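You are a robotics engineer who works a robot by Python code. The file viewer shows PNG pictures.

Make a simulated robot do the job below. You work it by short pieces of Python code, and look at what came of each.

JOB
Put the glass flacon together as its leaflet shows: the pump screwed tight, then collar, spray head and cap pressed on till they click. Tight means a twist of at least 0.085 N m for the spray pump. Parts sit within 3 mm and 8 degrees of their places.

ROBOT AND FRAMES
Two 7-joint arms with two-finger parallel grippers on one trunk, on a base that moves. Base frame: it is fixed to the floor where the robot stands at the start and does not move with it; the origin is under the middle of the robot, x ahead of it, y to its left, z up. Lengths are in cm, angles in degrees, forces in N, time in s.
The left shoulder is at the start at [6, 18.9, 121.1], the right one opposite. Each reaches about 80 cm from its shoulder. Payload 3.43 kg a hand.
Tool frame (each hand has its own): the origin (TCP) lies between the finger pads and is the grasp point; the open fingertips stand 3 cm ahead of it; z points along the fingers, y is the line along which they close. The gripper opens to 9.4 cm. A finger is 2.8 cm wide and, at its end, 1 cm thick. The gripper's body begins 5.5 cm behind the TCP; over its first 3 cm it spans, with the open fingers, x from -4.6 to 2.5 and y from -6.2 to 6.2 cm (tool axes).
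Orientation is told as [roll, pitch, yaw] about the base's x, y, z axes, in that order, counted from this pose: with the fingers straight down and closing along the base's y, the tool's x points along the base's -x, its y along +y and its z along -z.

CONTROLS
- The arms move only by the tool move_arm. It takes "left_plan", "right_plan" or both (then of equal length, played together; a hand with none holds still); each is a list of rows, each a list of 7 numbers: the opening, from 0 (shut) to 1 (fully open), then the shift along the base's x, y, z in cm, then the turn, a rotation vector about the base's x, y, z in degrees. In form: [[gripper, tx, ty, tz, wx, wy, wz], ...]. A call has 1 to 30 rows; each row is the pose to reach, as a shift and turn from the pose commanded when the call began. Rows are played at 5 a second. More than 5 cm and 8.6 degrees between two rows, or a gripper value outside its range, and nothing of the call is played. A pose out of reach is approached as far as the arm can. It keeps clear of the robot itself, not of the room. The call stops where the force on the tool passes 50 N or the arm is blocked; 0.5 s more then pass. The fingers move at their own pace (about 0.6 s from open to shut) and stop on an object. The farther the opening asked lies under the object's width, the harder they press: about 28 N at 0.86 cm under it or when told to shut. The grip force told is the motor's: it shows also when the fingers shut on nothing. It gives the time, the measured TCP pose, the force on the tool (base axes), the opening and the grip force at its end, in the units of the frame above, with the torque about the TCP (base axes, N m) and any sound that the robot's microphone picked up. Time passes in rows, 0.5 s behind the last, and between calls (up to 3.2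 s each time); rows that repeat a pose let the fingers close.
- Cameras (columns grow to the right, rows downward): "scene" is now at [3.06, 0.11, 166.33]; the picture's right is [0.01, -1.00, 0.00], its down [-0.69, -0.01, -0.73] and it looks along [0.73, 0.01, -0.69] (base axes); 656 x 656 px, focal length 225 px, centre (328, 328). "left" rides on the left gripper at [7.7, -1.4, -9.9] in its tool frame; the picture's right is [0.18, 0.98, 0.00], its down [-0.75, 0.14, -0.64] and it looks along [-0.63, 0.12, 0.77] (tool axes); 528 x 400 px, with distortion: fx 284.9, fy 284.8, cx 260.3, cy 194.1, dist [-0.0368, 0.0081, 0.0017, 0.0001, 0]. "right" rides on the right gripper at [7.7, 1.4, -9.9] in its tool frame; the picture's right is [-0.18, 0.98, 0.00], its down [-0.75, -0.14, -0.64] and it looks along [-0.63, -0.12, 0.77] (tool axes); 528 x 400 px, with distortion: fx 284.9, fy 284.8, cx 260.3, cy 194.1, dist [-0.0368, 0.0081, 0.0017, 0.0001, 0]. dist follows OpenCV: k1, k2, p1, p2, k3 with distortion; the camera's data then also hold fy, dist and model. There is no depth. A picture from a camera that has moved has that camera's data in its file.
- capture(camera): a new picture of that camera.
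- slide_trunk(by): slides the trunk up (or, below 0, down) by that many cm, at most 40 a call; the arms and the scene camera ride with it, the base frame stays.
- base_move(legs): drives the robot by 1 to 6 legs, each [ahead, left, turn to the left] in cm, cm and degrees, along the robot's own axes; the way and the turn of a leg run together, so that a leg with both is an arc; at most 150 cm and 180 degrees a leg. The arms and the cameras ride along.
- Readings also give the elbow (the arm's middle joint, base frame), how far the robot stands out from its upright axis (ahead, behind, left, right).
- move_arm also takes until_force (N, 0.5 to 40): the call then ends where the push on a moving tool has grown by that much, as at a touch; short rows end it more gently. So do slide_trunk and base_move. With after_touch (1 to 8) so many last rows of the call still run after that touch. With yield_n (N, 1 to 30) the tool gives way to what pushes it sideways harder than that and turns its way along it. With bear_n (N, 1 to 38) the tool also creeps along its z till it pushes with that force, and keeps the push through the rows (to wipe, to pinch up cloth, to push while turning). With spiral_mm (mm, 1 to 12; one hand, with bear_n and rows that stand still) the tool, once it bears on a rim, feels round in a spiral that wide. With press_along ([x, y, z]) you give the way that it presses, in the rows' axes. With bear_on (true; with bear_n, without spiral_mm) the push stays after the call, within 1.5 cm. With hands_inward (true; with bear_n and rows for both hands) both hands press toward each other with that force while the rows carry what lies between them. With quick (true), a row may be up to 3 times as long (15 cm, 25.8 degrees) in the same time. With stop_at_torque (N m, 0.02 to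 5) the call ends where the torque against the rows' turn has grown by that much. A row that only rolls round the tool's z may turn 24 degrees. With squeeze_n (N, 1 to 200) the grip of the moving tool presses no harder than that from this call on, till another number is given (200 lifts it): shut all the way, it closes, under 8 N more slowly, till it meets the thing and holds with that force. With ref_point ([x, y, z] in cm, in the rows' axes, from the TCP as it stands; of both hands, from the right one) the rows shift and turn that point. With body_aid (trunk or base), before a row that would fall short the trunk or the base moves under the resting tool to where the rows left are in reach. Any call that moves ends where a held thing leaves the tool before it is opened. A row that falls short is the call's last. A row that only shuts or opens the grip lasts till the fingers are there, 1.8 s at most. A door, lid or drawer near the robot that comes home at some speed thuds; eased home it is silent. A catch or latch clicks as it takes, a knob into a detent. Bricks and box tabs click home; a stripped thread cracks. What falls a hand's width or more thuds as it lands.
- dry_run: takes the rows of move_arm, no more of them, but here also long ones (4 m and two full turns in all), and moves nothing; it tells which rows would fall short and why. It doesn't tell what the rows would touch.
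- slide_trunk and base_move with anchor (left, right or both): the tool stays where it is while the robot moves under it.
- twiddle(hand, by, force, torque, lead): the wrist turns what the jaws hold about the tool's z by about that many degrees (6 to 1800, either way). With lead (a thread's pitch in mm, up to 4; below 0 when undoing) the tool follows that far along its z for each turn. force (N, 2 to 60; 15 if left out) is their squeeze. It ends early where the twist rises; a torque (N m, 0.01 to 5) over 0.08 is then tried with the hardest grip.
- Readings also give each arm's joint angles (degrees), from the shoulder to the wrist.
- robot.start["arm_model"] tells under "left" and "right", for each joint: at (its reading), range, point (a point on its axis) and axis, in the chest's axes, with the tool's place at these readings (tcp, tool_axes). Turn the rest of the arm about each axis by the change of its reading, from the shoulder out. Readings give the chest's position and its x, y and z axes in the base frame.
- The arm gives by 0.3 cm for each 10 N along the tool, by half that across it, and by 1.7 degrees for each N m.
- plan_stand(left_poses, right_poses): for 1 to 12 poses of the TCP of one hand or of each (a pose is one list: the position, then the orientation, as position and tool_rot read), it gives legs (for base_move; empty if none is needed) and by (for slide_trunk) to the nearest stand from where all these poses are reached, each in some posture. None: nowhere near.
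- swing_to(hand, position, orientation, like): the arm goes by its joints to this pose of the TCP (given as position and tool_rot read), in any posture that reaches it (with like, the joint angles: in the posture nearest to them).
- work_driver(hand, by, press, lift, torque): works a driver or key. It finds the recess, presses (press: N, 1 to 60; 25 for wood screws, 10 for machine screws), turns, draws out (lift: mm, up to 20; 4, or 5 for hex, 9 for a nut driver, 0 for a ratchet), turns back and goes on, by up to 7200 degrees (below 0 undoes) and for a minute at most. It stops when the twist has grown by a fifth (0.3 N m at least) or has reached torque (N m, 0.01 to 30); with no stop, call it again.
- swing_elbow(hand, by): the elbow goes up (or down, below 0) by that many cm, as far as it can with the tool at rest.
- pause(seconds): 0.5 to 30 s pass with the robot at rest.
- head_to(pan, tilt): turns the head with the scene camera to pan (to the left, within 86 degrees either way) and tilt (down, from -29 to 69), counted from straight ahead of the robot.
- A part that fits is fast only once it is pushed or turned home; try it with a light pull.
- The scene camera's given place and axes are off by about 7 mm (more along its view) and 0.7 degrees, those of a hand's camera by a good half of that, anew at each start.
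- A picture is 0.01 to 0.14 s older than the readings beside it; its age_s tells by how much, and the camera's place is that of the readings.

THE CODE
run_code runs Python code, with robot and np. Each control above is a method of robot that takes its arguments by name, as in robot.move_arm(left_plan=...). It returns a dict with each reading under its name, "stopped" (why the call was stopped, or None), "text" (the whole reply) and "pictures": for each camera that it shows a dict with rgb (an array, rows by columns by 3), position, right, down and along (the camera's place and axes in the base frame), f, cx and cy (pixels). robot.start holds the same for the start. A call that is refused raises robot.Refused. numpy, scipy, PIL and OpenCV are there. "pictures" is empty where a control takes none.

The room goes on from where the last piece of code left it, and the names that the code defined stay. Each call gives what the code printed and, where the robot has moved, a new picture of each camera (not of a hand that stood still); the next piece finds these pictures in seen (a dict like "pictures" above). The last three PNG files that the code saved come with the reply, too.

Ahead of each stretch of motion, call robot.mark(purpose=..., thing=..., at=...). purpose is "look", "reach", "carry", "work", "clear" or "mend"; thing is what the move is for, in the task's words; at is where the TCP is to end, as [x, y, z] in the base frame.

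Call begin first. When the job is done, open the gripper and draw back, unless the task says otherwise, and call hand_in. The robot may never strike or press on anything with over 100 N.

Request:
begin()

```text
The code runs in /workdir/runs/start0.
time: 0.0
left_position: [37.05, 18.53, 104.56]
left_tool_rot: [0.0, 0.2, 0.0]
left_contact_force: [0.9, 0.8, -0.2]
left_torque: [0.04, 0.0, 0.02]
left_gripper_width: 9.4
left_grip_force: 0.1
left_joint angles: [-0.6, 13.3, 21.2, 118.5, 0.0, 27.1, 0.6]
left_elbow: [21.38, 18.71, 147.86]
right_position: [31.23, -16.01, 99.74]
right_tool_rot: [0.1, 0.1, 0.1]
right_contact_force: [-0.4, 0.2, 0.1]
right_torque: [-0.01, 0.0, 0.01]
right_gripper_width: 9.38
right_grip_force: 0.0
right_joint angles: [-6.7, 13.2, 28.1, 127.8, 0.0, 11.0, 6.7]
right_elbow: [22.55, -16.53, 146.21]
trunk travel left (down, up): [-78.3, 20.7]
robot x, y, heading: [0.33, -0.09, -0.0]
stands out: [41.6, 23.0, 25.5, 26.1]
chest position: [0.12, -0.06, 121.12]
chest axes: [[1.0, 0.0, -0.0012], [0.0, 1.0, -0.0001], [0.0012, 0.0001, 1.0]]
head pan, tilt: [0.6, 43.4]
at 0 s; pictures: scene, right, left
```

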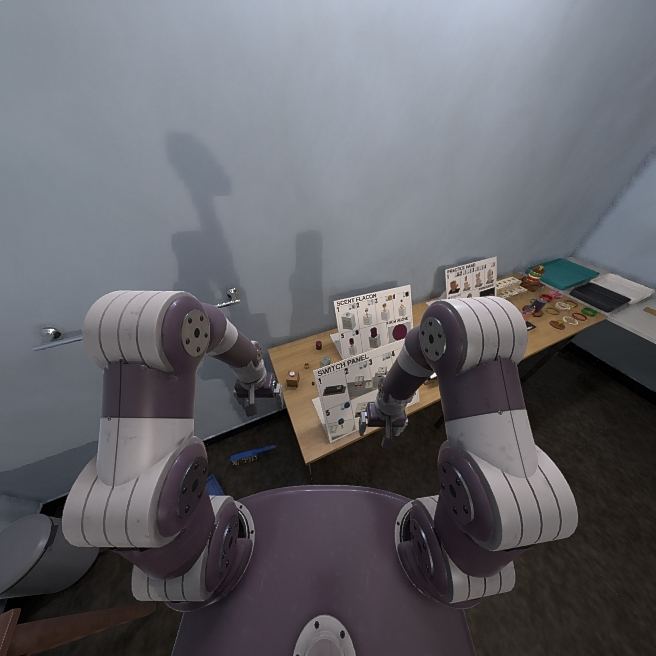

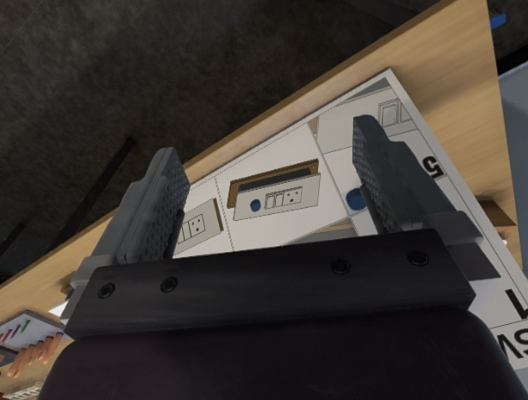

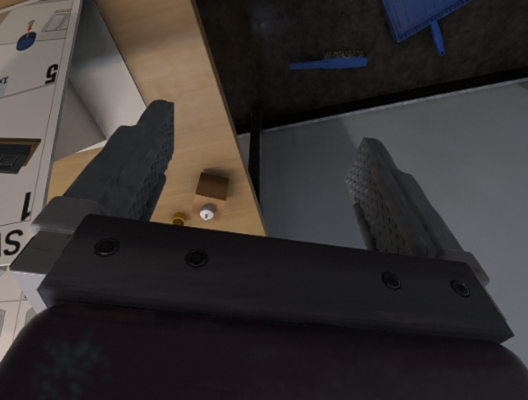

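```python
from PIL import Image
import cv2
print(robot.start.keys())
print(robot.start['arm_model'])
P=robot.start['pictures']
for k,v in P.items():
    print(k,{a:b for a,b in v.items() if a!='rgb'})
def crop(p,box,s,name):
    im=Image.fromarray(np.asarray(p['rgb']).astype(np.uint8)).crop(box)
    im=im.resize((int(im.width*s),int(im.height*s)),Image.LANCZOS); im.save(name)
crop(P['scene'],(260,270,440,450),6,'a.png')
crop(P['scene'],(410,230,656,400),4,'b.png')
```

```text
dict_keys(['stopped', 'text', 'time', 'left_position', 'left_tool_rot', 'left_contact_force', 'left_torque', 'left_gripper_width', 'left_grip_force', 'left_joint angles', 'left_elbow', 'right_position', 'right_tool_rot', 'right_contact_force', 'right_torque', 'right_gripper_width', 'right_grip_force', 'right_joint angles', 'right_elbow', 'trunk travel left (down, up)', 'robot x, y, heading', 'stands out', 'chest position', 'chest axes', 'head pan, tilt', 'pictures', 'arm_model'])
{'left': {'at': [-0.62, 13.26, 21.16, 118.49, -0.01, 27.09, 0.62], 'range': [[-129.0, 129.0], [-18.0, 155.0], [-26.0, 95.0], [2.0, 147.0], [-164.0, 164.0], [-115.0, 55.0], [-172.0, 172.0]], 'point': [[5.86, 18.87, -9.95], [5.85, 18.87, 0.05], [9.47, 18.83, 15.51], [21.29, 18.7, 26.66], [28.33, 18.63, 20.54], [36.72, 18.54, 4.18], [36.73, 18.54, -2.82]], 'axis': [[-0.0012, -0.0001, 1.0], [0.0108, 0.9999, 0.0001], [0.0108, 0.9999, 0.0001], [0.0108, 0.9999, 0.0001], [-0.4565, 0.0048, 0.8897], [0.0109, 0.9999, 0.0001], [-0.0013, -0.0001, 1.0]], 'slides': [False, False, False, False, False, False, False], 'tcp': [36.75, 18.54, -16.32], 'tool_axes': [[-1.0, 0.0, -0.0013], [0.0, 1.0, 0.0001], [0.0013, 0.0001, -1.0]]}, 'right': {'at': [-6.71, 13.15, 28.07, 127.8, -0.01, 10.98, 6.71], 'range': [[-129.0, 129.0], [-18.0, 155.0], [-26.0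, 95.0], [2.0, 147.0], [-164.0, 164.0], [-115.0, 55.0], [-172.0, 172.0]], 'point': [[5.86, -18.89, -9.95], [5.85, -18.89, 0.05], [9.42, -18.47, 15.51], [22.39, -16.95, 25.18], [27.41, -16.36, 17.35], [30.92, -15.95, -0.7], [30.92, -15.95, -7.7]], 'axis': [[0.0012, 0.0001, -1.0], [-0.1168, 0.9932, -0.0001], [-0.1168, 0.9932, -0.0001], [-0.1168, 0.9932, -0.0001], [0.1904, 0.0223, -0.9815], [-0.1169, 0.9931, -0.0001], [0.0013, 0.0001, -1.0]], 'slides': [False, False, False, False, False, False, False], 'tcp': [30.94, -15.94, -21.2], 'tool_axes': [[-1.0, -0.0001, -0.0013], [-0.0001, 1.0, 0.0001], [0.0013, 0.0001, -1.0]]}}
scene {'position': array([3.0600e+00, 1.1000e-01, 1.6633e+02]), 'right': array([ 1.040e-02, -9.999e-01,  1.000e-04]), 'down': array([-0.6875, -0.0072, -0.7261]), 'along': array([ 0.7261,  0.0075, -0.6876]), 'f': 224.6, 'cx': 328.0, 'cy': 328.0, 'age_s': 0.041}
right {'position': array([ 23.6 , -14.57, 109.71]), 'right': array([ 1.835e-01,  9.830e-01, -5.000e-04]), 'down': array([ 0.754 , -0.1404,  0.6417]), 'along': array([ 0.6307, -0.1181, -0.7669]), 'f': 284.9, 'cx': 260.3, 'cy': 194.1, 'fy': 284.8, 'dist': array([-0.0368,  0.0081,  0.0017,  0.0001,  0.    ]), 'model': 'radial', 'age_s': 0.04}
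left {'position': array([ 29.29,  17.09, 114.56]), 'right': array([-1.854e-01,  9.827e-01,  2.000e-04]), 'down': array([0.7545, 0.1422, 0.6408]), 'along': array([ 0.6296,  0.119 , -0.7678]), 'f': 284.9, 'cx': 260.3, 'cy': 194.1, 'fy': 284.8, 'dist': array([-0.0368,  0.0081,  0.0017,  0.0001,  0.    ]), 'model': 'radial', 'age_s': 0.024}
at 0 s; pictures: a.png, b.png
```

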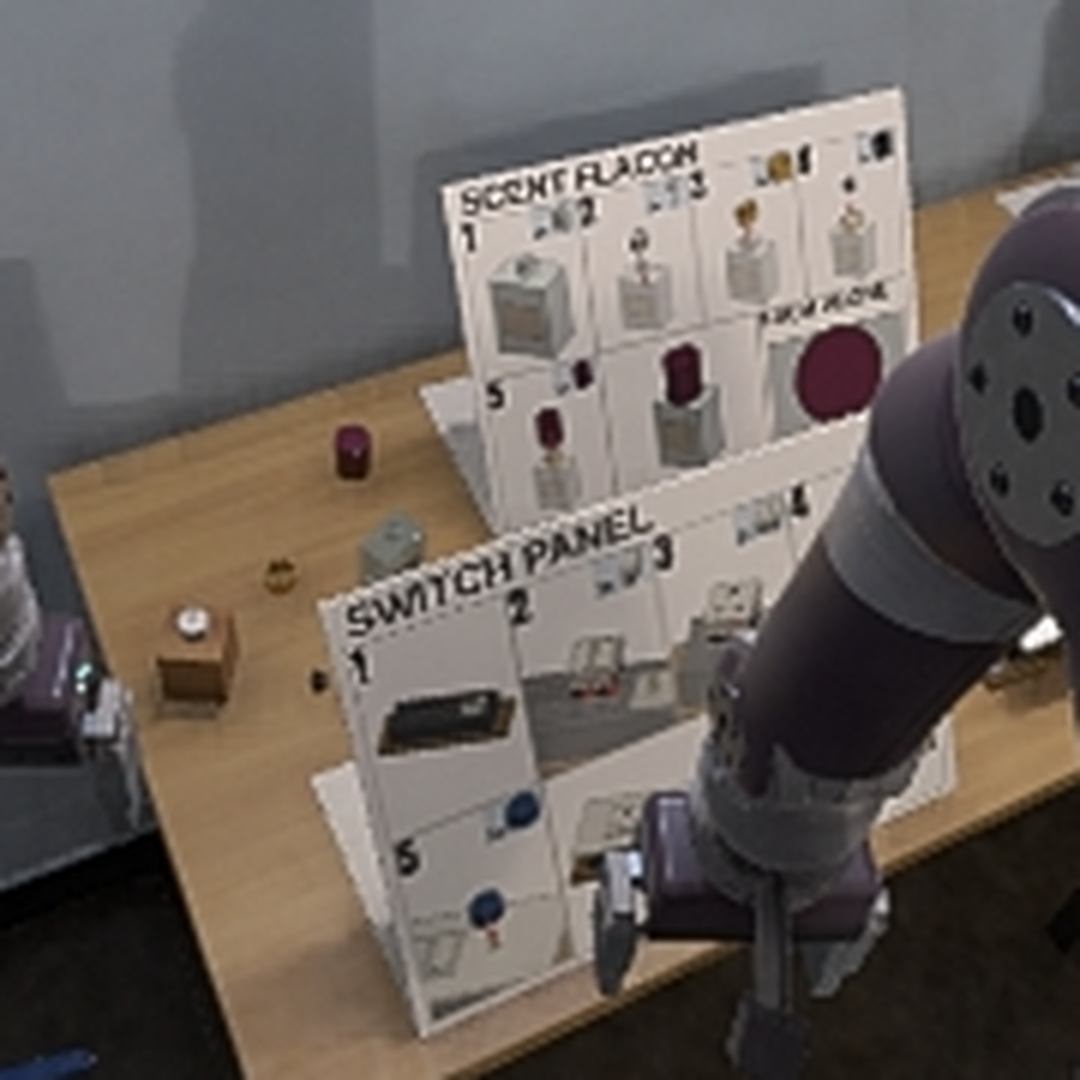

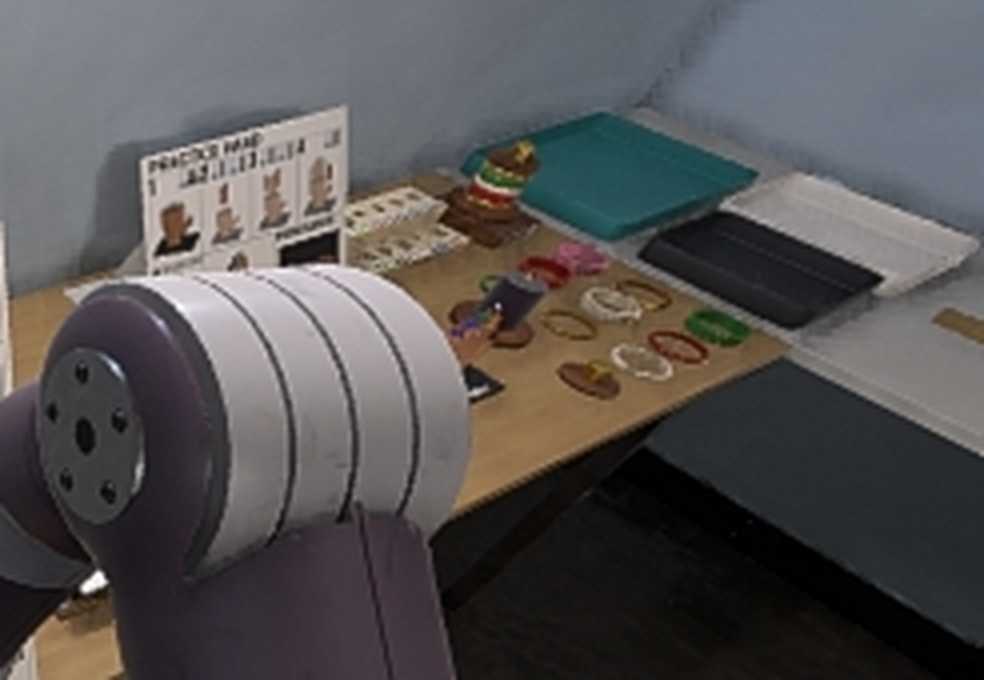

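```python
def ray(p,u,v):
    if 'dist' in p:
        K=np.array([[p['f'],0,p['cx']],[0,p['fy'],p['cy']],[0,0,1]])
        x,y=cv2.undistortPoints(np.array([[[u,v]]],float),K,np.array(p['dist']))[0,0]
    else:
        x=(u-p['cx'])/p['f']; y=(v-p['cy'])/p['f']
    d=x*np.array(p['right'])+y*np.array(p['down'])+np.array(p['along'])
    return np.array(p['position'],float),d/np.linalg.norm(d)
def tri(*obs):
    A=np.zeros((3,3));b=np.zeros(3);R=[]
    for p,u,v in obs:
        o,d=ray(p,u,v);M=np.eye(3)-np.outer(d,d);A+=M;b+=M@o;R.append((o,M))
    X=np.linalg.solve(A,b)
    return X.round(2),[round(float(np.linalg.norm(M@(X-o))),2) for o,M in R]
def onz(p,u,v,z):
    o,d=ray(p,u,v);return (o+d*(z-o[2])/d[2]).round(2)
def proj(p,X):
    X=np.atleast_2d(np.array(X,float))-p['position']
    c=np.stack([X@p['right'],X@p['down'],X@p['along']],1)
    if 'dist' in p:
        K=np.array([[p['f'],0,p['cx']],[0,p['fy'],p['cy']],[0,0,1]])
        return cv2.projectPoints(c,np.zeros(3),np.zeros(3),K,np.array(p['dist']))[0][:,0]
    return np.stack([c[:,0]/c[:,2]*p['f']+p['cx'],c[:,1]/c[:,2]*p['f']+p['cy']],1)
S,L,R=P['scene'],P['left'],P['right']
print('pump',tri((S,292,373.7),(L,207,212)))
print('collar',tri((S,306.7,366),(L,180,218)))
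print('leaflet bottom left',tri((S,330.5,443),(R,390,68)))
crop(L,(130,140,290,260),6,'a.png')
for z in (72,75,78):
  print(z,[onz(S,*q,z) for q in [(268,349.5),(305,463),(607,319),(319,349),(325,365),(313,384),(312,400),(330,335)]])
```

```text
pump (array([58.36, 15.43, 85.95]), [0.97, 0.97])
collar (array([67.33, 10.31, 79.32]), [1.05, 1.05])
leaflet bottom left (array([36.51, -0.54, 72.53]), [0.3, 0.3])
72 [array([84.98, 34.24, 72.  ]), array([29.23,  8.97, 72.  ]), array([ 112.89, -176.73,   72.  ]), array([85.64,  5.97, 72.  ]), array([74.66,  2.41, 72.  ]), array([63.22,  7.98, 72.  ]), array([54.81,  7.94, 72.  ]), array([96.66, -0.11, 72.  ])]
75 [array([82.37, 33.15, 75.  ]), array([28.39,  8.69, 75.  ]), array([ 109.4 , -171.11,   75.  ]), array([83.02,  5.78, 75.  ]), array([72.38,  2.34, 75.  ]), array([61.31,  7.73, 75.  ]), array([53.17,  7.69, 75.  ]), array([93.69, -0.1 , 75.  ])]
78 [array([79.77, 32.07, 78.  ]), array([27.56,  8.41, 78.  ]), array([ 105.9 , -165.49,   78.  ]), array([80.39,  5.59, 78.  ]), array([70.11,  2.26, 78.  ]), array([59.39,  7.48, 78.  ]), array([51.52,  7.44, 78.  ]), array([ 9.071e+01, -9.000e-02,  7.800e+01])]
at 0 s; pictures: a.png
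```

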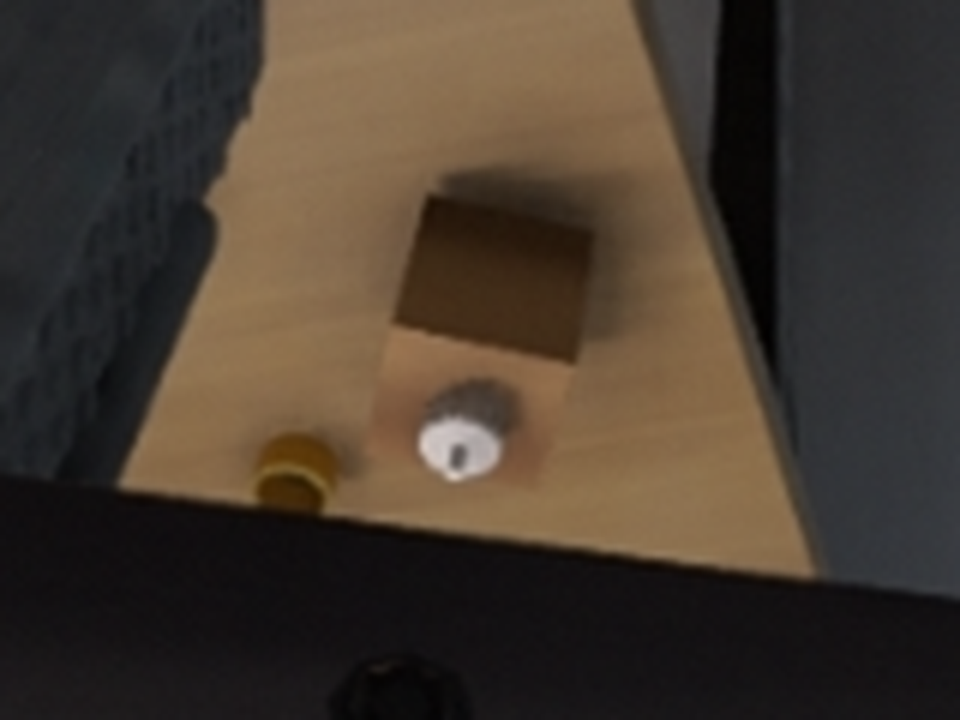

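```python
crop(S,(150,380,350,540),5,'a.png')
crop(L,(200,0,528,260),3.2,'b.png')
im=np.asarray(S['rgb']).astype(float); im=(255*(im/255)**0.55).astype(np.uint8)
Image.fromarray(im).crop((0,330,656,656)).resize((1640,815),Image.LANCZOS).save('c.png')
print('brush S',[onz(S,*q,1) for q in [(230,459),(276,447),(235,465),(262,458)]])
print('brush L',[onz(L,*q,1) for q in [(289,66),(368,62),(360,52),(320,54)]])
print('pan L',[onz(L,*q,1) for q in [(441,54),(396,41),(382,0),(470,2)]])
print('wall L',[onz(L,*q,0) for q in [(270,103),(528,58)]],[onz(L,*q,8) for q in [(270,127),(528,80)]])
for z in (73,75,77):
  print(z,'edge L',[onz(L,*q,z) for q in [(190,0),(263,232)]],'edge S',[onz(S,*q,z) for q in [(268,349.5),(305,463)]],'edge R',[onz(R,*q,z) for q in [(489,2),(514,200),(455,2),(2,287)]])
```

```text
brush S [array([50.76, 65.52,  1.  ]), array([58.48, 36.37,  1.  ]), array([47.29, 61.11,  1.  ]), array([51.58, 44.45,  1.  ])]
brush L [array([58.03, 33.64,  1.  ]), array([50.86, 62.61,  1.  ]), array([48.13, 58.23,  1.  ]), array([51.68, 43.88,  1.  ])]
pan L [array([42.68, 88.39,  1.  ]), array([42.  , 69.64,  1.  ]), array([31.25, 59.07,  1.  ]), array([25.68, 88.74,  1.  ])]
wall L [array([74.06, 29.66,  0.  ]), array([ 37.15, 123.01,   0.  ])] [array([80.86, 30.88,  8.  ]), array([ 43.28, 121.56,   8.  ])]
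73 edge L [array([34.45,  9.3 , 73.  ]), array([73.63, 26.06, 73.  ])] edge S [array([84.11, 33.88, 73.  ]), array([28.95,  8.88, 73.  ])] edge R [array([31.29,  9.48, 73.  ]), array([63.16, 23.21, 73.  ]), array([30.67,  5.76, 73.  ]), array([ 70.87, -86.44,  73.  ])]
75 edge L [array([34.2 ,  9.68, 75.  ]), array([71.5 , 25.62, 75.  ])] edge S [array([82.37, 33.15, 75.  ]), array([28.39,  8.69, 75.  ])] edge R [array([30.87,  8.17, 75.  ]), array([61.  , 21.15, 75.  ]), array([30.29,  4.65, 75.  ]), array([ 68.29, -82.52,  75.  ])]
77 edge L [array([33.95, 10.05, 77.  ]), array([69.37, 25.19, 77.  ])] edge S [array([80.64, 32.43, 77.  ]), array([27.84,  8.5 , 77.  ])] edge R [array([30.45,  6.86, 77.  ]), array([58.85, 19.09, 77.  ]), array([29.9 ,  3.54, 77.  ]), array([ 65.72, -78.61,  77.  ])]
at 0 s; pictures: a.png, b.png, c.png
```

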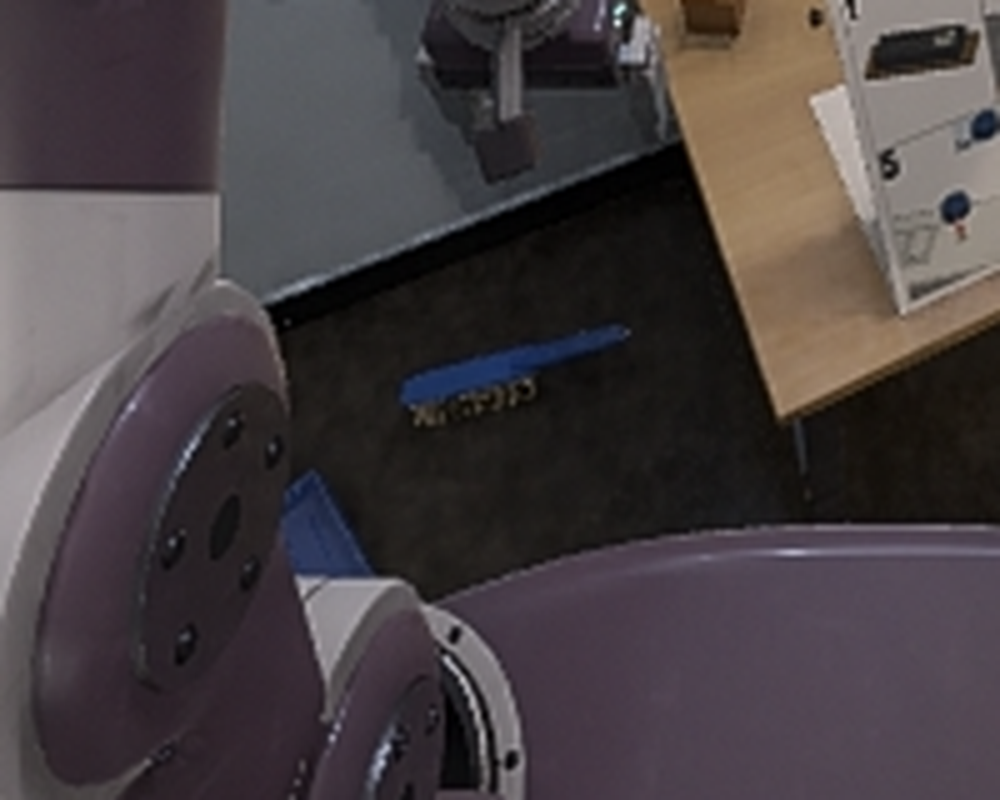

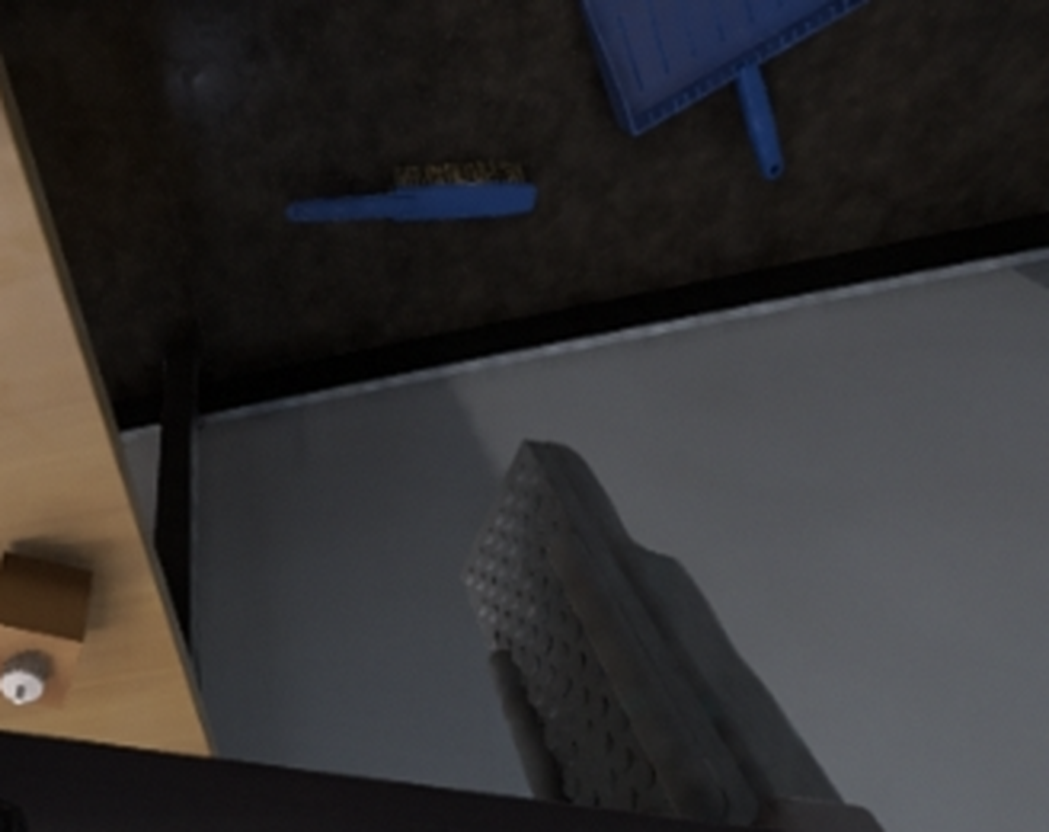

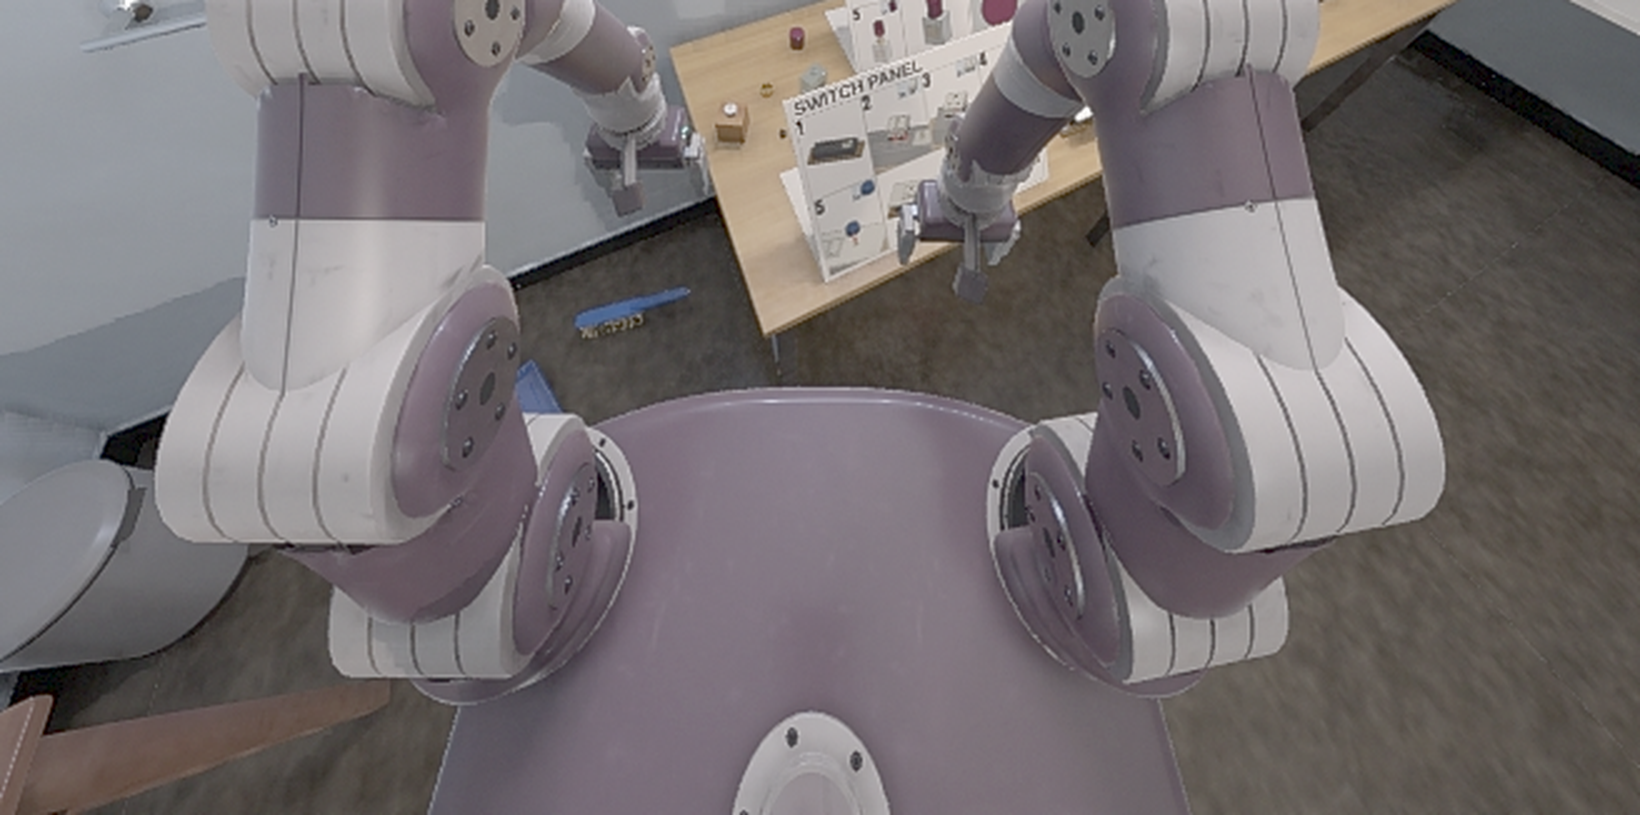

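```python
C0=np.array([29,8.7]); th=np.radians(24.0); A_=np.array([np.cos(th),np.sin(th)]); N_=np.array([np.sin(th),-np.cos(th)])
def T(X): X=np.array(X,float); return np.array([(X[:2]-C0)@A_,(X[:2]-C0)@N_,X[2]]).round(1)
def W(a,n,z): return np.r_[C0+a*A_+n*N_,z]
zt=73.7
for nm,q in dict(sw_fl=(330.5,443),sw_bl=(312,399.5),sw_fr=(419,401),fl_bl=(329.8,334.5),fl_fl=(343,359.5),cap=(319,348),bottle=(325,366),collar=(306.7,366.8),head=(313,384),stand=(292.5,385),tbl_bl=(268,349.5)).items():
    X=onz(S,*q,zt);print(nm,X,T(X))
for nm,q in dict(sw_tl=(313,370),fl_tl=(333.7,301),fl_tr=(410.3,284.7)).items():
    print(nm,[T(onz(S,*q,z)) for z in (90,95,100,105)])
print('L: sw back-left',T(onz(L,146,104,zt)))
print('legs',T(onz(S,311,479,0)),T(onz(S,437,427,0)),T(onz(L,256,100,0)),T(onz(R,131,138,0)))
print(robot.plan_stand(left_poses=[[65,17,83,0,0,0],[73,2,82,0,0,0],[84,6,77,0,0,0]]))
```

```text
sw_fl [35.78 -0.53 73.7 ] [ 2.4 11.2 73.7]
sw_bl [54.13  7.82 73.7 ] [22.6 11.  73.7]
sw_fr [ 53.9  -40.01  73.7 ] [ 2.9 54.6 73.7]
fl_bl [9.539e+01 2.000e-02 7.370e+01] [57.1 34.9 73.7]
fl_fl [77.03 -6.96 73.7 ] [37.5 33.8 73.7]
cap [84.88  5.89 73.7 ] [49.9 25.3 73.7]
bottle [72.74  2.35 73.7 ] [37.4 23.6 73.7]
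collar [72.14 11.63 73.7 ] [40.6 14.9 73.7]
head [62.14  7.84 73.7 ] [29.9 14.3 73.7]
stand [61.49 17.5  73.7 ] [33.3  5.2 73.7]
tbl_bl [83.5  33.62 73.7 ] [59.9 -0.6 73.7]
sw_tl [array([26.1, 13.6, 90. ]), array([22.6, 12.6, 95. ]), array([ 19.1,  11.5, 100. ]), array([ 15.6,  10.4, 105. ])]
fl_tl [array([65.9, 41.1, 90. ]), array([59.8, 38.2, 95. ]), array([ 53.7,  35.4, 100. ]), array([ 47.6,  32.5, 105. ])]
fl_tr [array([62.4, 91.7, 90. ]), array([56.5, 85.5, 95. ]), array([ 50.6,  79.4, 100. ]), array([ 44.8,  73.2, 105. ])]
L: sw back-left [15.9 12.8 73.7]
legs [11.3  2.3  0. ] [ 5.1 98.6  0. ] [47.1  4.5  0. ] [ 3.  99.4  0. ]
{'stopped': None, 'text': 'legs: [[45.0, -30.0, 0.0]]\nby: 10.0', 'legs': [[45.0, -30.0, 0.0]], 'by': 10.0, 'pictures': {}}
at 0 s; pictures: scene
```

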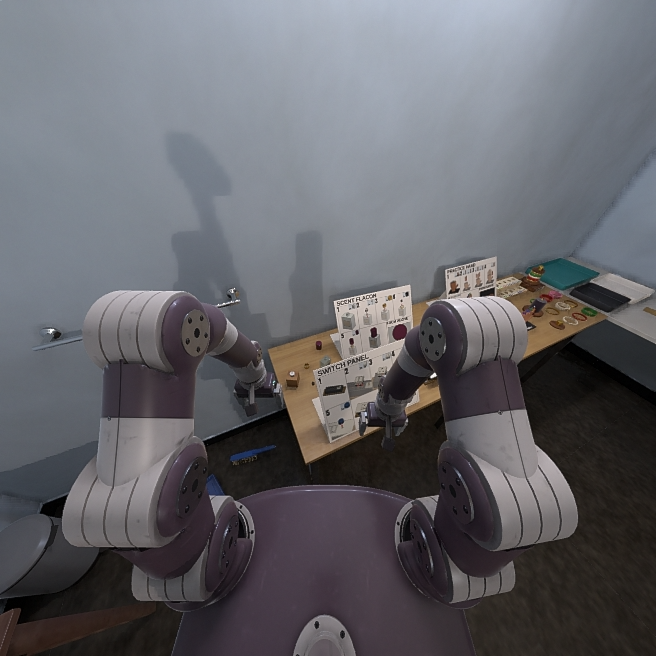

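```python
from scipy.spatial.transform import Rotation as Rot, Slerp
from scipy.optimize import least_squares
R0=np.diag([-1.,1,-1])
def RM(rpy): return Rot.from_euler('xyz',rpy,degrees=True).as_matrix()@R0
AM=robot.start['arm_model']['left']
def fk(q):
    Rm=np.eye(3);t=np.zeros(3);pts=[]
    for i in range(7):
        p=np.array(AM['point'][i]);ax=np.array(AM['axis'][i]);ax=ax/np.linalg.norm(ax)
        pts.append(Rm@p+t)
        r=Rot.from_rotvec(ax*np.radians(q[i]-AM['at'][i])).as_matrix()
        t=t+Rm@(p-r@p);Rm=Rm@r
    return Rm@np.array(AM['tcp'])+t,Rm@np.array(AM['tool_axes']).T,np.array(pts)
rng=np.array(AM['range'])
def ik(X,rpy,stand,zc=121.1):
    Rb=Rot.from_euler('z',stand[2],degrees=True).as_matrix();o=np.r_[stand[:2],zc]
    Xc=Rb.T@(np.array(X)-o);Rc=Rb.T@RM(rpy);q0=np.array(AM['at'])
    def f(q):
        p,r,_=fk(q);return np.r_[p-Xc,30*Rot.from_matrix(r@Rc.T).as_rotvec(),0.002*(q[2]-21)]
    s=least_squares(f,q0,bounds=(rng[:,0],rng[:,1]))
    return s.x,np.linalg.norm(s.fun[:6]),(fk(s.x)[2]@Rb.T)+o
stand=np.r_[W(-17,30,0)[:2],-20];print(stand)
top=np.array([W(18.5,n,101) for n in np.linspace(11,55,45)])
for nm,X in dict(pump=W(33.3,5.2,84),bottle=W(37.4,23.6,83),bhigh=W(37.4,23.6,93),collar=W(40.6,14.9,77),head=W(30,14.3,77),cap=W(50,25.3,78)).items():
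    q,e,pts=ik(X,[0,0,24],stand)
    seg=np.linspace(pts[3],pts[5],30)
    print(nm,q.round(0),round(e,2),'forearm-leaflet',np.linalg.norm(seg[:,None]-top[None],axis=2).min().round(1))
# nominal camera in tool frame
Rt=RM(robot.start['left_tool_rot']);Pt=np.array(robot.start['left_position'])
camT=Rt.T@(L['position']-Pt);camR=Rt.T@np.stack([L['right'],L['down'],L['along']],1);print(camT,camR)
def vcam(X,rpy):
    r=RM(rpy);c=r@camR;d=dict(L);d.update(position=np.array(X)+r@camT,right=c[:,0],down=c[:,1],along=c[:,2]);return d
Rb=Rot.from_euler('z',-20,degrees=True).as_matrix()
for loc,rpy in [((40,18.5,111),(0,-28,0)),((44,14,110),(0,-30,10))]:
    X=Rb@np.array(loc)+np.r_[stand[:2],0]
    print(T(X),proj(vcam(X,[rpy[0],rpy[1],rpy[2]-20]),[W(37.5,34.5,74),W(37.5,78,74),W(53,34.5,101),W(53,78,101),W(37.4,23.6,78)]).round(0))
```

```text
[ 25.67182651 -25.62088666 -20.        ]
pump [ 69.  55.  21.  96.  -0.   8. -24.] 0.0 forearm-leaflet 16.3
bottle [39. 57. 21. 93. -0.  9.  5.] 0.0 forearm-leaflet 18.8
bhigh [ 39.  40.  21. 102.  -0.  18.   5.] 0.0 forearm-leaflet 22.7
collar [52. 70. 21. 75. -0. 14. -8.] 0.0 forearm-leaflet 19.3
head [ 56.  66.  21. 100.   0.  -8. -12.] 0.0 forearm-leaflet 11.5
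cap [38. 80. 21. 42. -0. 38.  6.] 0.0 forearm-leaflet 20.5
[ 7.79485924 -1.44       -9.97285162] [[ 1.85399569e-01 -7.52258594e-01 -6.32276286e-01]
 [ 9.82700000e-01  1.42200000e-01  1.19000000e-01]
 [ 4.47167991e-04 -6.43429793e-01  7.65597608e-01]]
[ 24.6  44.5 111. ] [[ 426.  -83.]
 [ 173.   67.]
 [ 479.  187.]
 [ 206.  223.]
 [ 580. -149.]]
[ 24.4  50.5 110. ] [[ 476.  -86.]
 [ 166.   33.]
 [ 490.  197.]
 [ 193.  212.]
 [ 644. -126.]]
at 0 s; pictures: none, as the robot has not moved
```

```python
for loc,rpy in [((40,10,110),(0,-20,33)),((38,12,110),(0,-22,28)),((37,12,109),(0,-28,25)),((41,8,109),(0,-24,35))]:
    X=Rb@np.array(loc)+np.r_[stand[:2],0]
    print(T(X),proj(vcam(X,[rpy[0],rpy[1],rpy[2]-20]),[W(37.5,34.5,74),W(37.5,78,74),W(53,34.5,101),W(53,78,101),W(37.4,23.6,78)]).round(0).tolist())
last=robot.start
cmd=dict(p=np.array(last['left_position'],float),R=RM(last['left_tool_rot']),g=1.0)
def sync(r):
    global last
    last=r;cmd['p']=np.array(r['left_position'],float);cmd['R']=RM(r['left_tool_rot'])
def show(r):
    print({k:r.get(k) for k in ['stopped','time','left_position','left_tool_rot','left_contact_force','left_torque','left_gripper_width','left_grip_force','left_joint angles']})
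    for ln in r['text'].split('\n'):
        if not ln.startswith(('left_','right_','time','trunk travel','robot x','stands','chest','head pan')): print('  >',ln)
def plan(wps,step=3.0,ang=8.0):
    # wps: list of (pos, rpy or None, opening or None[, step])
    rows=[];p,Rm,g=cmd['p'],cmd['R'],cmd['g']
    for w in wps:
        p1=np.array(w[0],float);R1=Rm if w[1] is None else RM(w[1]);g1=g if w[2] is None else w[2]
        st=w[3] if len(w)>3 else step
        rv=Rot.from_matrix(R1@Rm.T).as_rotvec()
        n=int(max(1,np.ceil(np.linalg.norm(p1-p)/st-1e-6),np.ceil(np.degrees(np.linalg.norm(rv))/ang)))
        for i in range(1,n+1):
            s=i/n;Ri=Rot.from_rotvec(rv*s).as_matrix()@Rm
            rows.append([float(g+(g1-g)*s),*map(float,p+(p1-p)*s-cmd['p']),*map(float,Rot.from_matrix(Ri@cmd['R'].T).as_rotvec(degrees=True))])
        p,Rm,g=p1,R1,g1
    return rows,(p,Rm,g)
def go(wps,step=3.0,ang=8.0,**kw):
    global last
    rows,(p,Rm,g)=plan(wps,step,ang)
    r=robot.move_arm(left_plan=rows,**kw);last=r;cmd['g']=g
    if r['stopped'] or any(k in kw for k in('bear_n','yield_n')): sync(r)
    else: cmd['p'],cmd['R']=p,Rm
    show(r);return r
rows,_=plan([((39,11,110),(0,-22,30),1)]);print(len(rows),robot.dry_run(left_plan=rows)['text'])
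```

```text
[ 18.7  50.6 110. ] [[373.0, 66.0], [117.0, 60.0], [366.0, 255.0], [107.0, 241.0], [447.0, 84.0]]
[ 18.7  47.8 110. ] [[371.0, 51.0], [117.0, 64.0], [369.0, 246.0], [117.0, 238.0], [451.0, 64.0]]
[ 18.   47.1 109. ] [[386.0, 27.0], [124.0, 50.0], [378.0, 232.0], [133.0, 223.0], [473.0, 41.0]]
[ 18.1  52.7 109. ] [[388.0, 60.0], [122.0, 44.0], [370.0, 250.0], [113.0, 230.0], [461.0, 83.0]]
5 every row is in reach
at 0 s; pictures: scene
```

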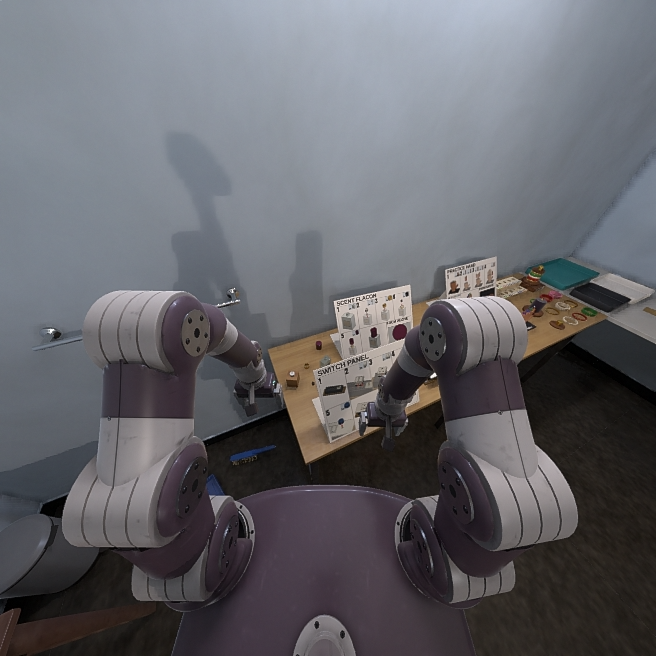

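```python
robot.mark(purpose='reach',thing='spray pump',at=[66,-28.6,110.5])
r1=go([((39,11,110.5),(0,-23,30),1)],step=2.5,ang=7)
L1=r1['pictures'].get('left');S1=r1['pictures'].get('scene')
r=robot.base_move(legs=[[4,-22,0],[21.8,0.3,-20]]);sync(r);print(r['text'])
if L1 is not None: crop(L1,(0,0,528,400),2,'a.png')
```

```text
{'stopped': None, 'time': 1.9, 'left_position': [38.92, 10.91, 110.66], 'left_tool_rot': [0.1, -23.1, 30.1], 'left_contact_force': [-0.6, 0.7, 0.1], 'left_torque': [0.01, 0.03, -0.02], 'left_gripper_width': 9.4, 'left_grip_force': 0.1, 'left_joint angles': [-24.8, -3.2, 31.5, 115.3, -41.6, 29.1, 90.5]}
  > left joints allow a turn about the tool's z of: [270.0, -90.0]
time: 5.0
left_position: [65.39, -28.45, 110.67]
left_tool_rot: [-0.2, -23.6, 10.1]
left_contact_force: [0.3, -0.1, 0.6]
left_torque: [0.01, -0.04, -0.04]
left_gripper_width: 9.4
left_grip_force: 0.0
left_joint angles: [-25.2, -3.9, 32.1, 115.6, -42.5, 29.0, 91.6]
left_elbow: [44.32, -16.8, 149.43]
right_position: [48.86, -51.07, 99.92]
right_tool_rot: [-0.1, 0.0, -20.1]
right_contact_force: [-0.3, 0.0, -0.6]
right_torque: [0.0, -0.01, 0.0]
right_gripper_width: 9.38
right_grip_force: 0.0
right_joint angles: [-6.8, 12.9, 28.1, 128.0, 0.0, 11.0, 6.7]
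right_elbow: [40.65, -49.05, 146.62]
trunk travel left (down, up): [-78.3, 20.7]
robot x, y, heading: [25.2, -25.64, -20.0]
stands out: [43.5, 25.8, 27.6, 26.1]
chest position: [25.18, -25.42, 121.12]
chest axes: [[0.9394, -0.3428, 0.0018], [0.3428, 0.9394, -0.0001], [-0.0017, 0.0007, 1.0]]
head pan, tilt: [0.6, 43.4]
at 5 s; pictures: scene, right, left
```

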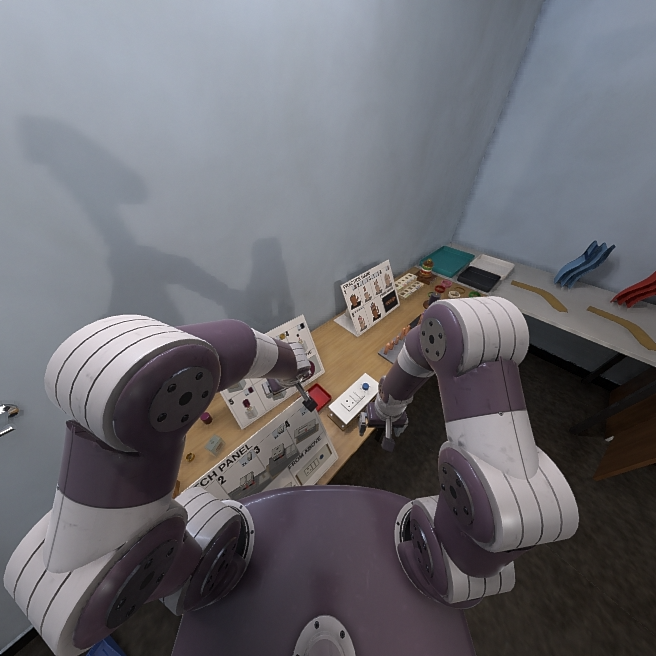

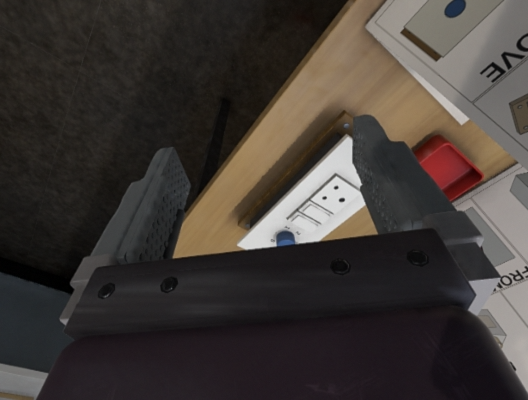

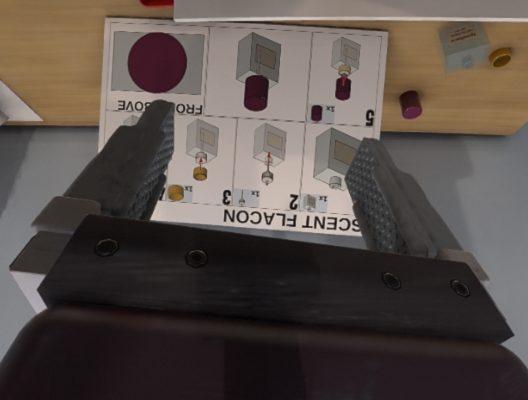

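```python
L2,S2,R2=seen['left'],seen['scene'],seen['right']
V={}
def keep(name,n=1):
    ims=[]
    for i in range(n):
        c=robot.capture(camera='left');p=c['pictures']['left'];ims.append(np.asarray(p['rgb'],float))
    p=dict(p);p['rgb']=np.mean(ims,0);p['tp']=np.array(c.get('left_position',last['left_position']),float);p['tR']=RM(c.get('left_tool_rot',last['left_tool_rot']));V[name]=p;return p
L2=dict(L2);L2['tp']=np.array(last['left_position']);L2['tR']=RM(last['left_tool_rot']);V['v2']=L2
def cropr(p,box,s,name):
    im=Image.fromarray(np.asarray(p['rgb']).astype(np.uint8)).crop(box)
    im.resize((int(im.width*s),int(im.height*s)),Image.LANCZOS).rotate(180).save(name)
cropr(L2,(90,10,400,240),4.5,'a.png')
crop(L2,(388,10,528,130),8,'b.png')
crop(S2,(160,310,340,500),5,'c.png')
print(tri((S,318.8,345.3),(S2,206.5,417.5),(L2,411,104)))
print(tri((S,306.7,366),(S2,190,457),(L2,500,57)))
```

```text
(array([84.22,  6.23, 75.72]), [0.68, 0.7, 0.91])
(array([70.92, 11.69, 74.93]), [0.68, 0.69, 0.84])
at 5 s; pictures: a.png, b.png, c.png
```

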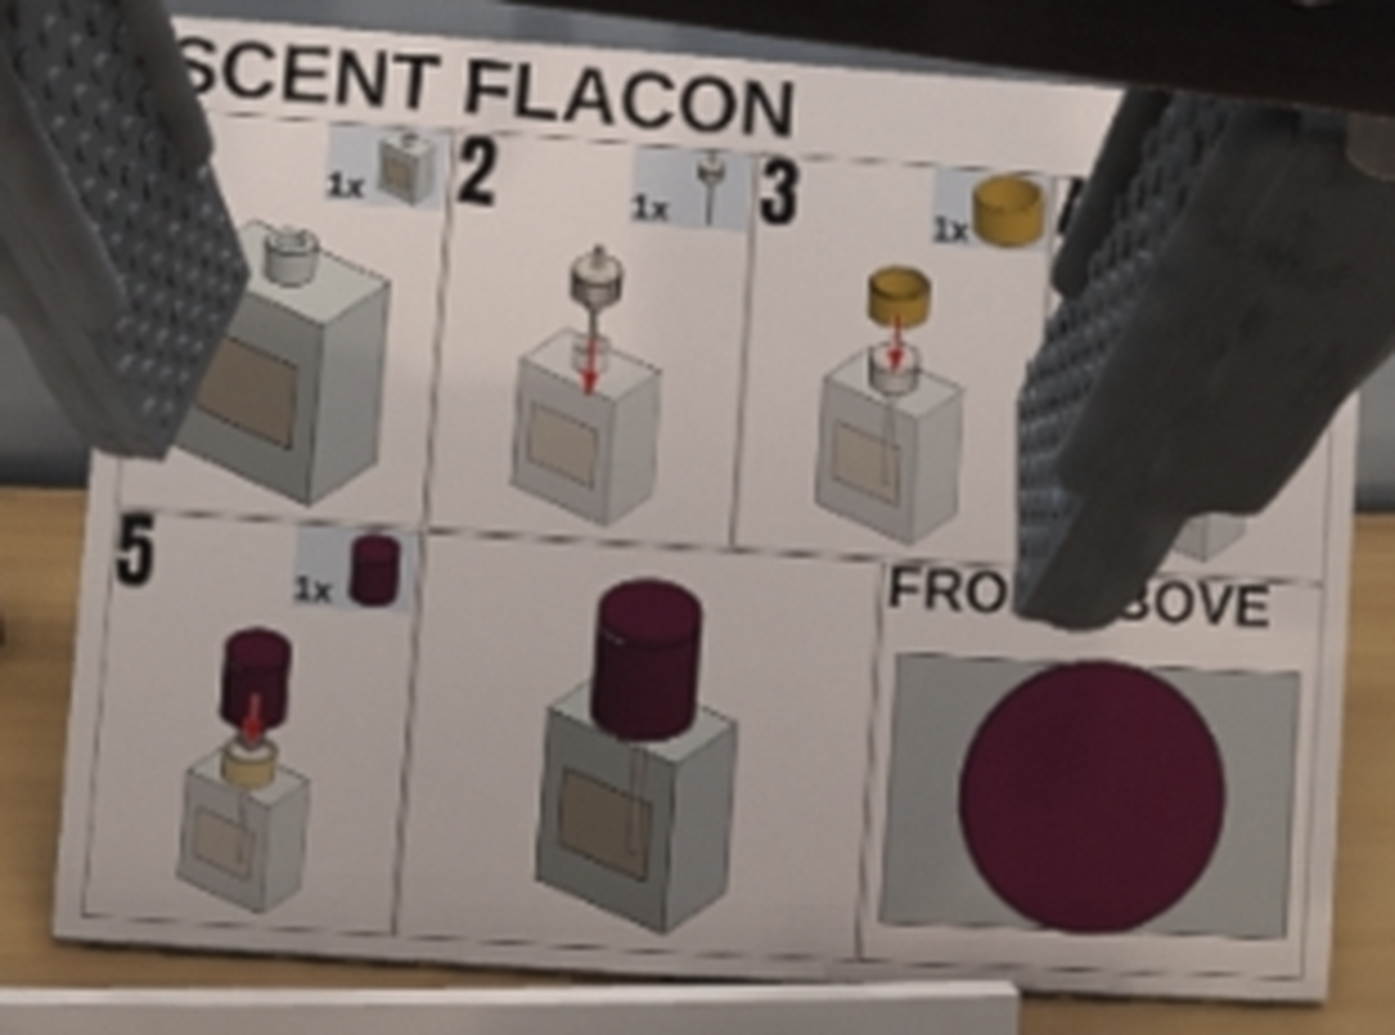

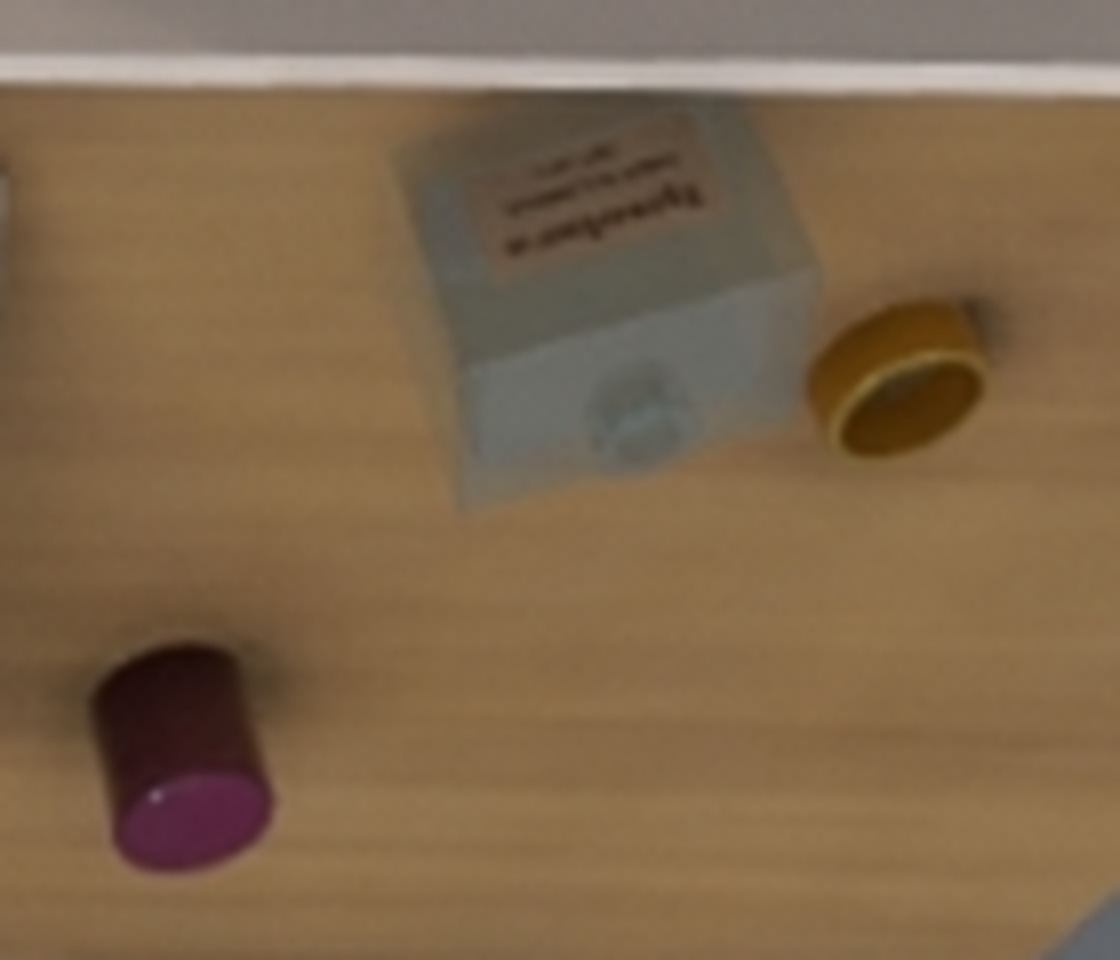

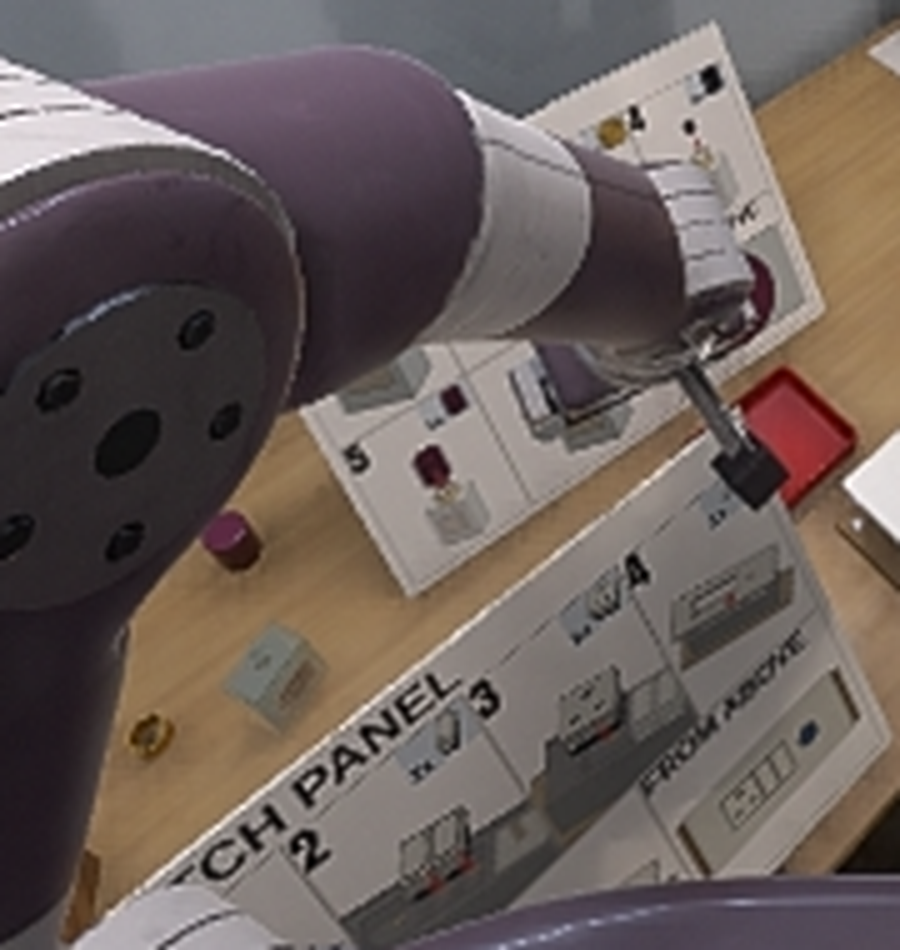

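```python
def camtool(p): return p['tR'].T@(p['position']-p['tp']),Rot.from_matrix((p['tR'].T@np.stack([p['right'],p['down'],p['along']],1))@camR.T).as_rotvec(degrees=True)
print(camtool(L2))
print('sw top right',tri((S2,301.6,397),(L2,174,20)), T(tri((S2,301.6,397),(L2,174,20))[0]))
print('fl bottom left',tri((S2,242,429),(L2,388,31)),'br',tri((S2,325,372),(L2,106,17)))
pts=dict(step4=W(49,72,94),bottle=W(37.4,23.6,80),collar=W(39.5,14.3,75),head=W(30,14.3,75),cap=W(49.5,24.7,76),pump=W(33.3,5.2,81))
for X,rpy in [(W(23,38,108),(0,-16,14)),(W(25,36,106),(0,-14,22)),(W(31,26,97),(0,0,60)),(W(32,22,94),(0,0,65)),(W(33,15,93),(0,0,90)),(W(33.3,5.2,91),(0,0,110))]:
    print(X.round(1),rpy,{k:proj(vcam(X,rpy),v)[0].round(0).tolist() for k,v in pts.items()})
```

```text
(array([  7.80031968,  -1.52517534, -10.10301703]), array([-0.01535777,  0.07256881,  0.03753487]))
sw top right (array([ 55.64, -30.8 , 116.79]), [1.4, 1.4]) [  8.3  46.9 116.8]
fl bottom left (array([76.29, -5.72, 71.22]), [0.65, 0.65]) br (array([ 85.42, -46.15,  80.07]), [1.21, 1.21])
[ 65.5 -16.7 108. ] (0, -16, 14) {'step4': [43.0, 202.0], 'bottle': [371.0, 91.0], 'collar': [420.0, 85.0], 'head': [453.0, 23.0], 'cap': [340.0, 133.0], 'pump': [524.0, 76.0]}
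[ 66.5 -14.  106. ] (0, -14, 22) {'step4': [-37.0, 191.0], 'bottle': [344.0, 103.0], 'collar': [391.0, 104.0], 'head': [427.0, 45.0], 'cap': [310.0, 144.0], 'pump': [489.0, 105.0]}
[67.9 -2.4 97. ] (0, 0, 60) {'step4': [-85686334.0, -35389836.0], 'bottle': [231.0, 131.0], 'collar': [274.0, 168.0], 'head': [332.0, 125.0], 'cap': [165.0, 168.0], 'pump': [360.0, 211.0]}
[67.2  1.6 94. ] (0, 0, 65) {'step4': [98883.0, 49840.0], 'bottle': [200.0, 106.0], 'collar': [251.0, 158.0], 'head': [319.0, 111.0], 'cap': [125.0, 148.0], 'pump': [344.0, 212.0]}
[65.2  8.4 93. ] (0, 0, 90) {'step4': [657.0, 740.0], 'bottle': [163.0, -27.0], 'collar': [198.0, 90.0], 'head': [293.0, 67.0], 'cap': [33.0, 1.0], 'pump': [280.0, 187.0]}
[61.5 17.5 91. ] (0, 0, 110) {'step4': [325.0, 611.0], 'bottle': [196.0, -520.0], 'collar': [185.0, -72.0], 'head': [322.0, -52.0], 'cap': [-191.0, -659.0], 'pump': [260.0, 100.0]}
at 5 s; pictures: none, as the robot has not moved
```

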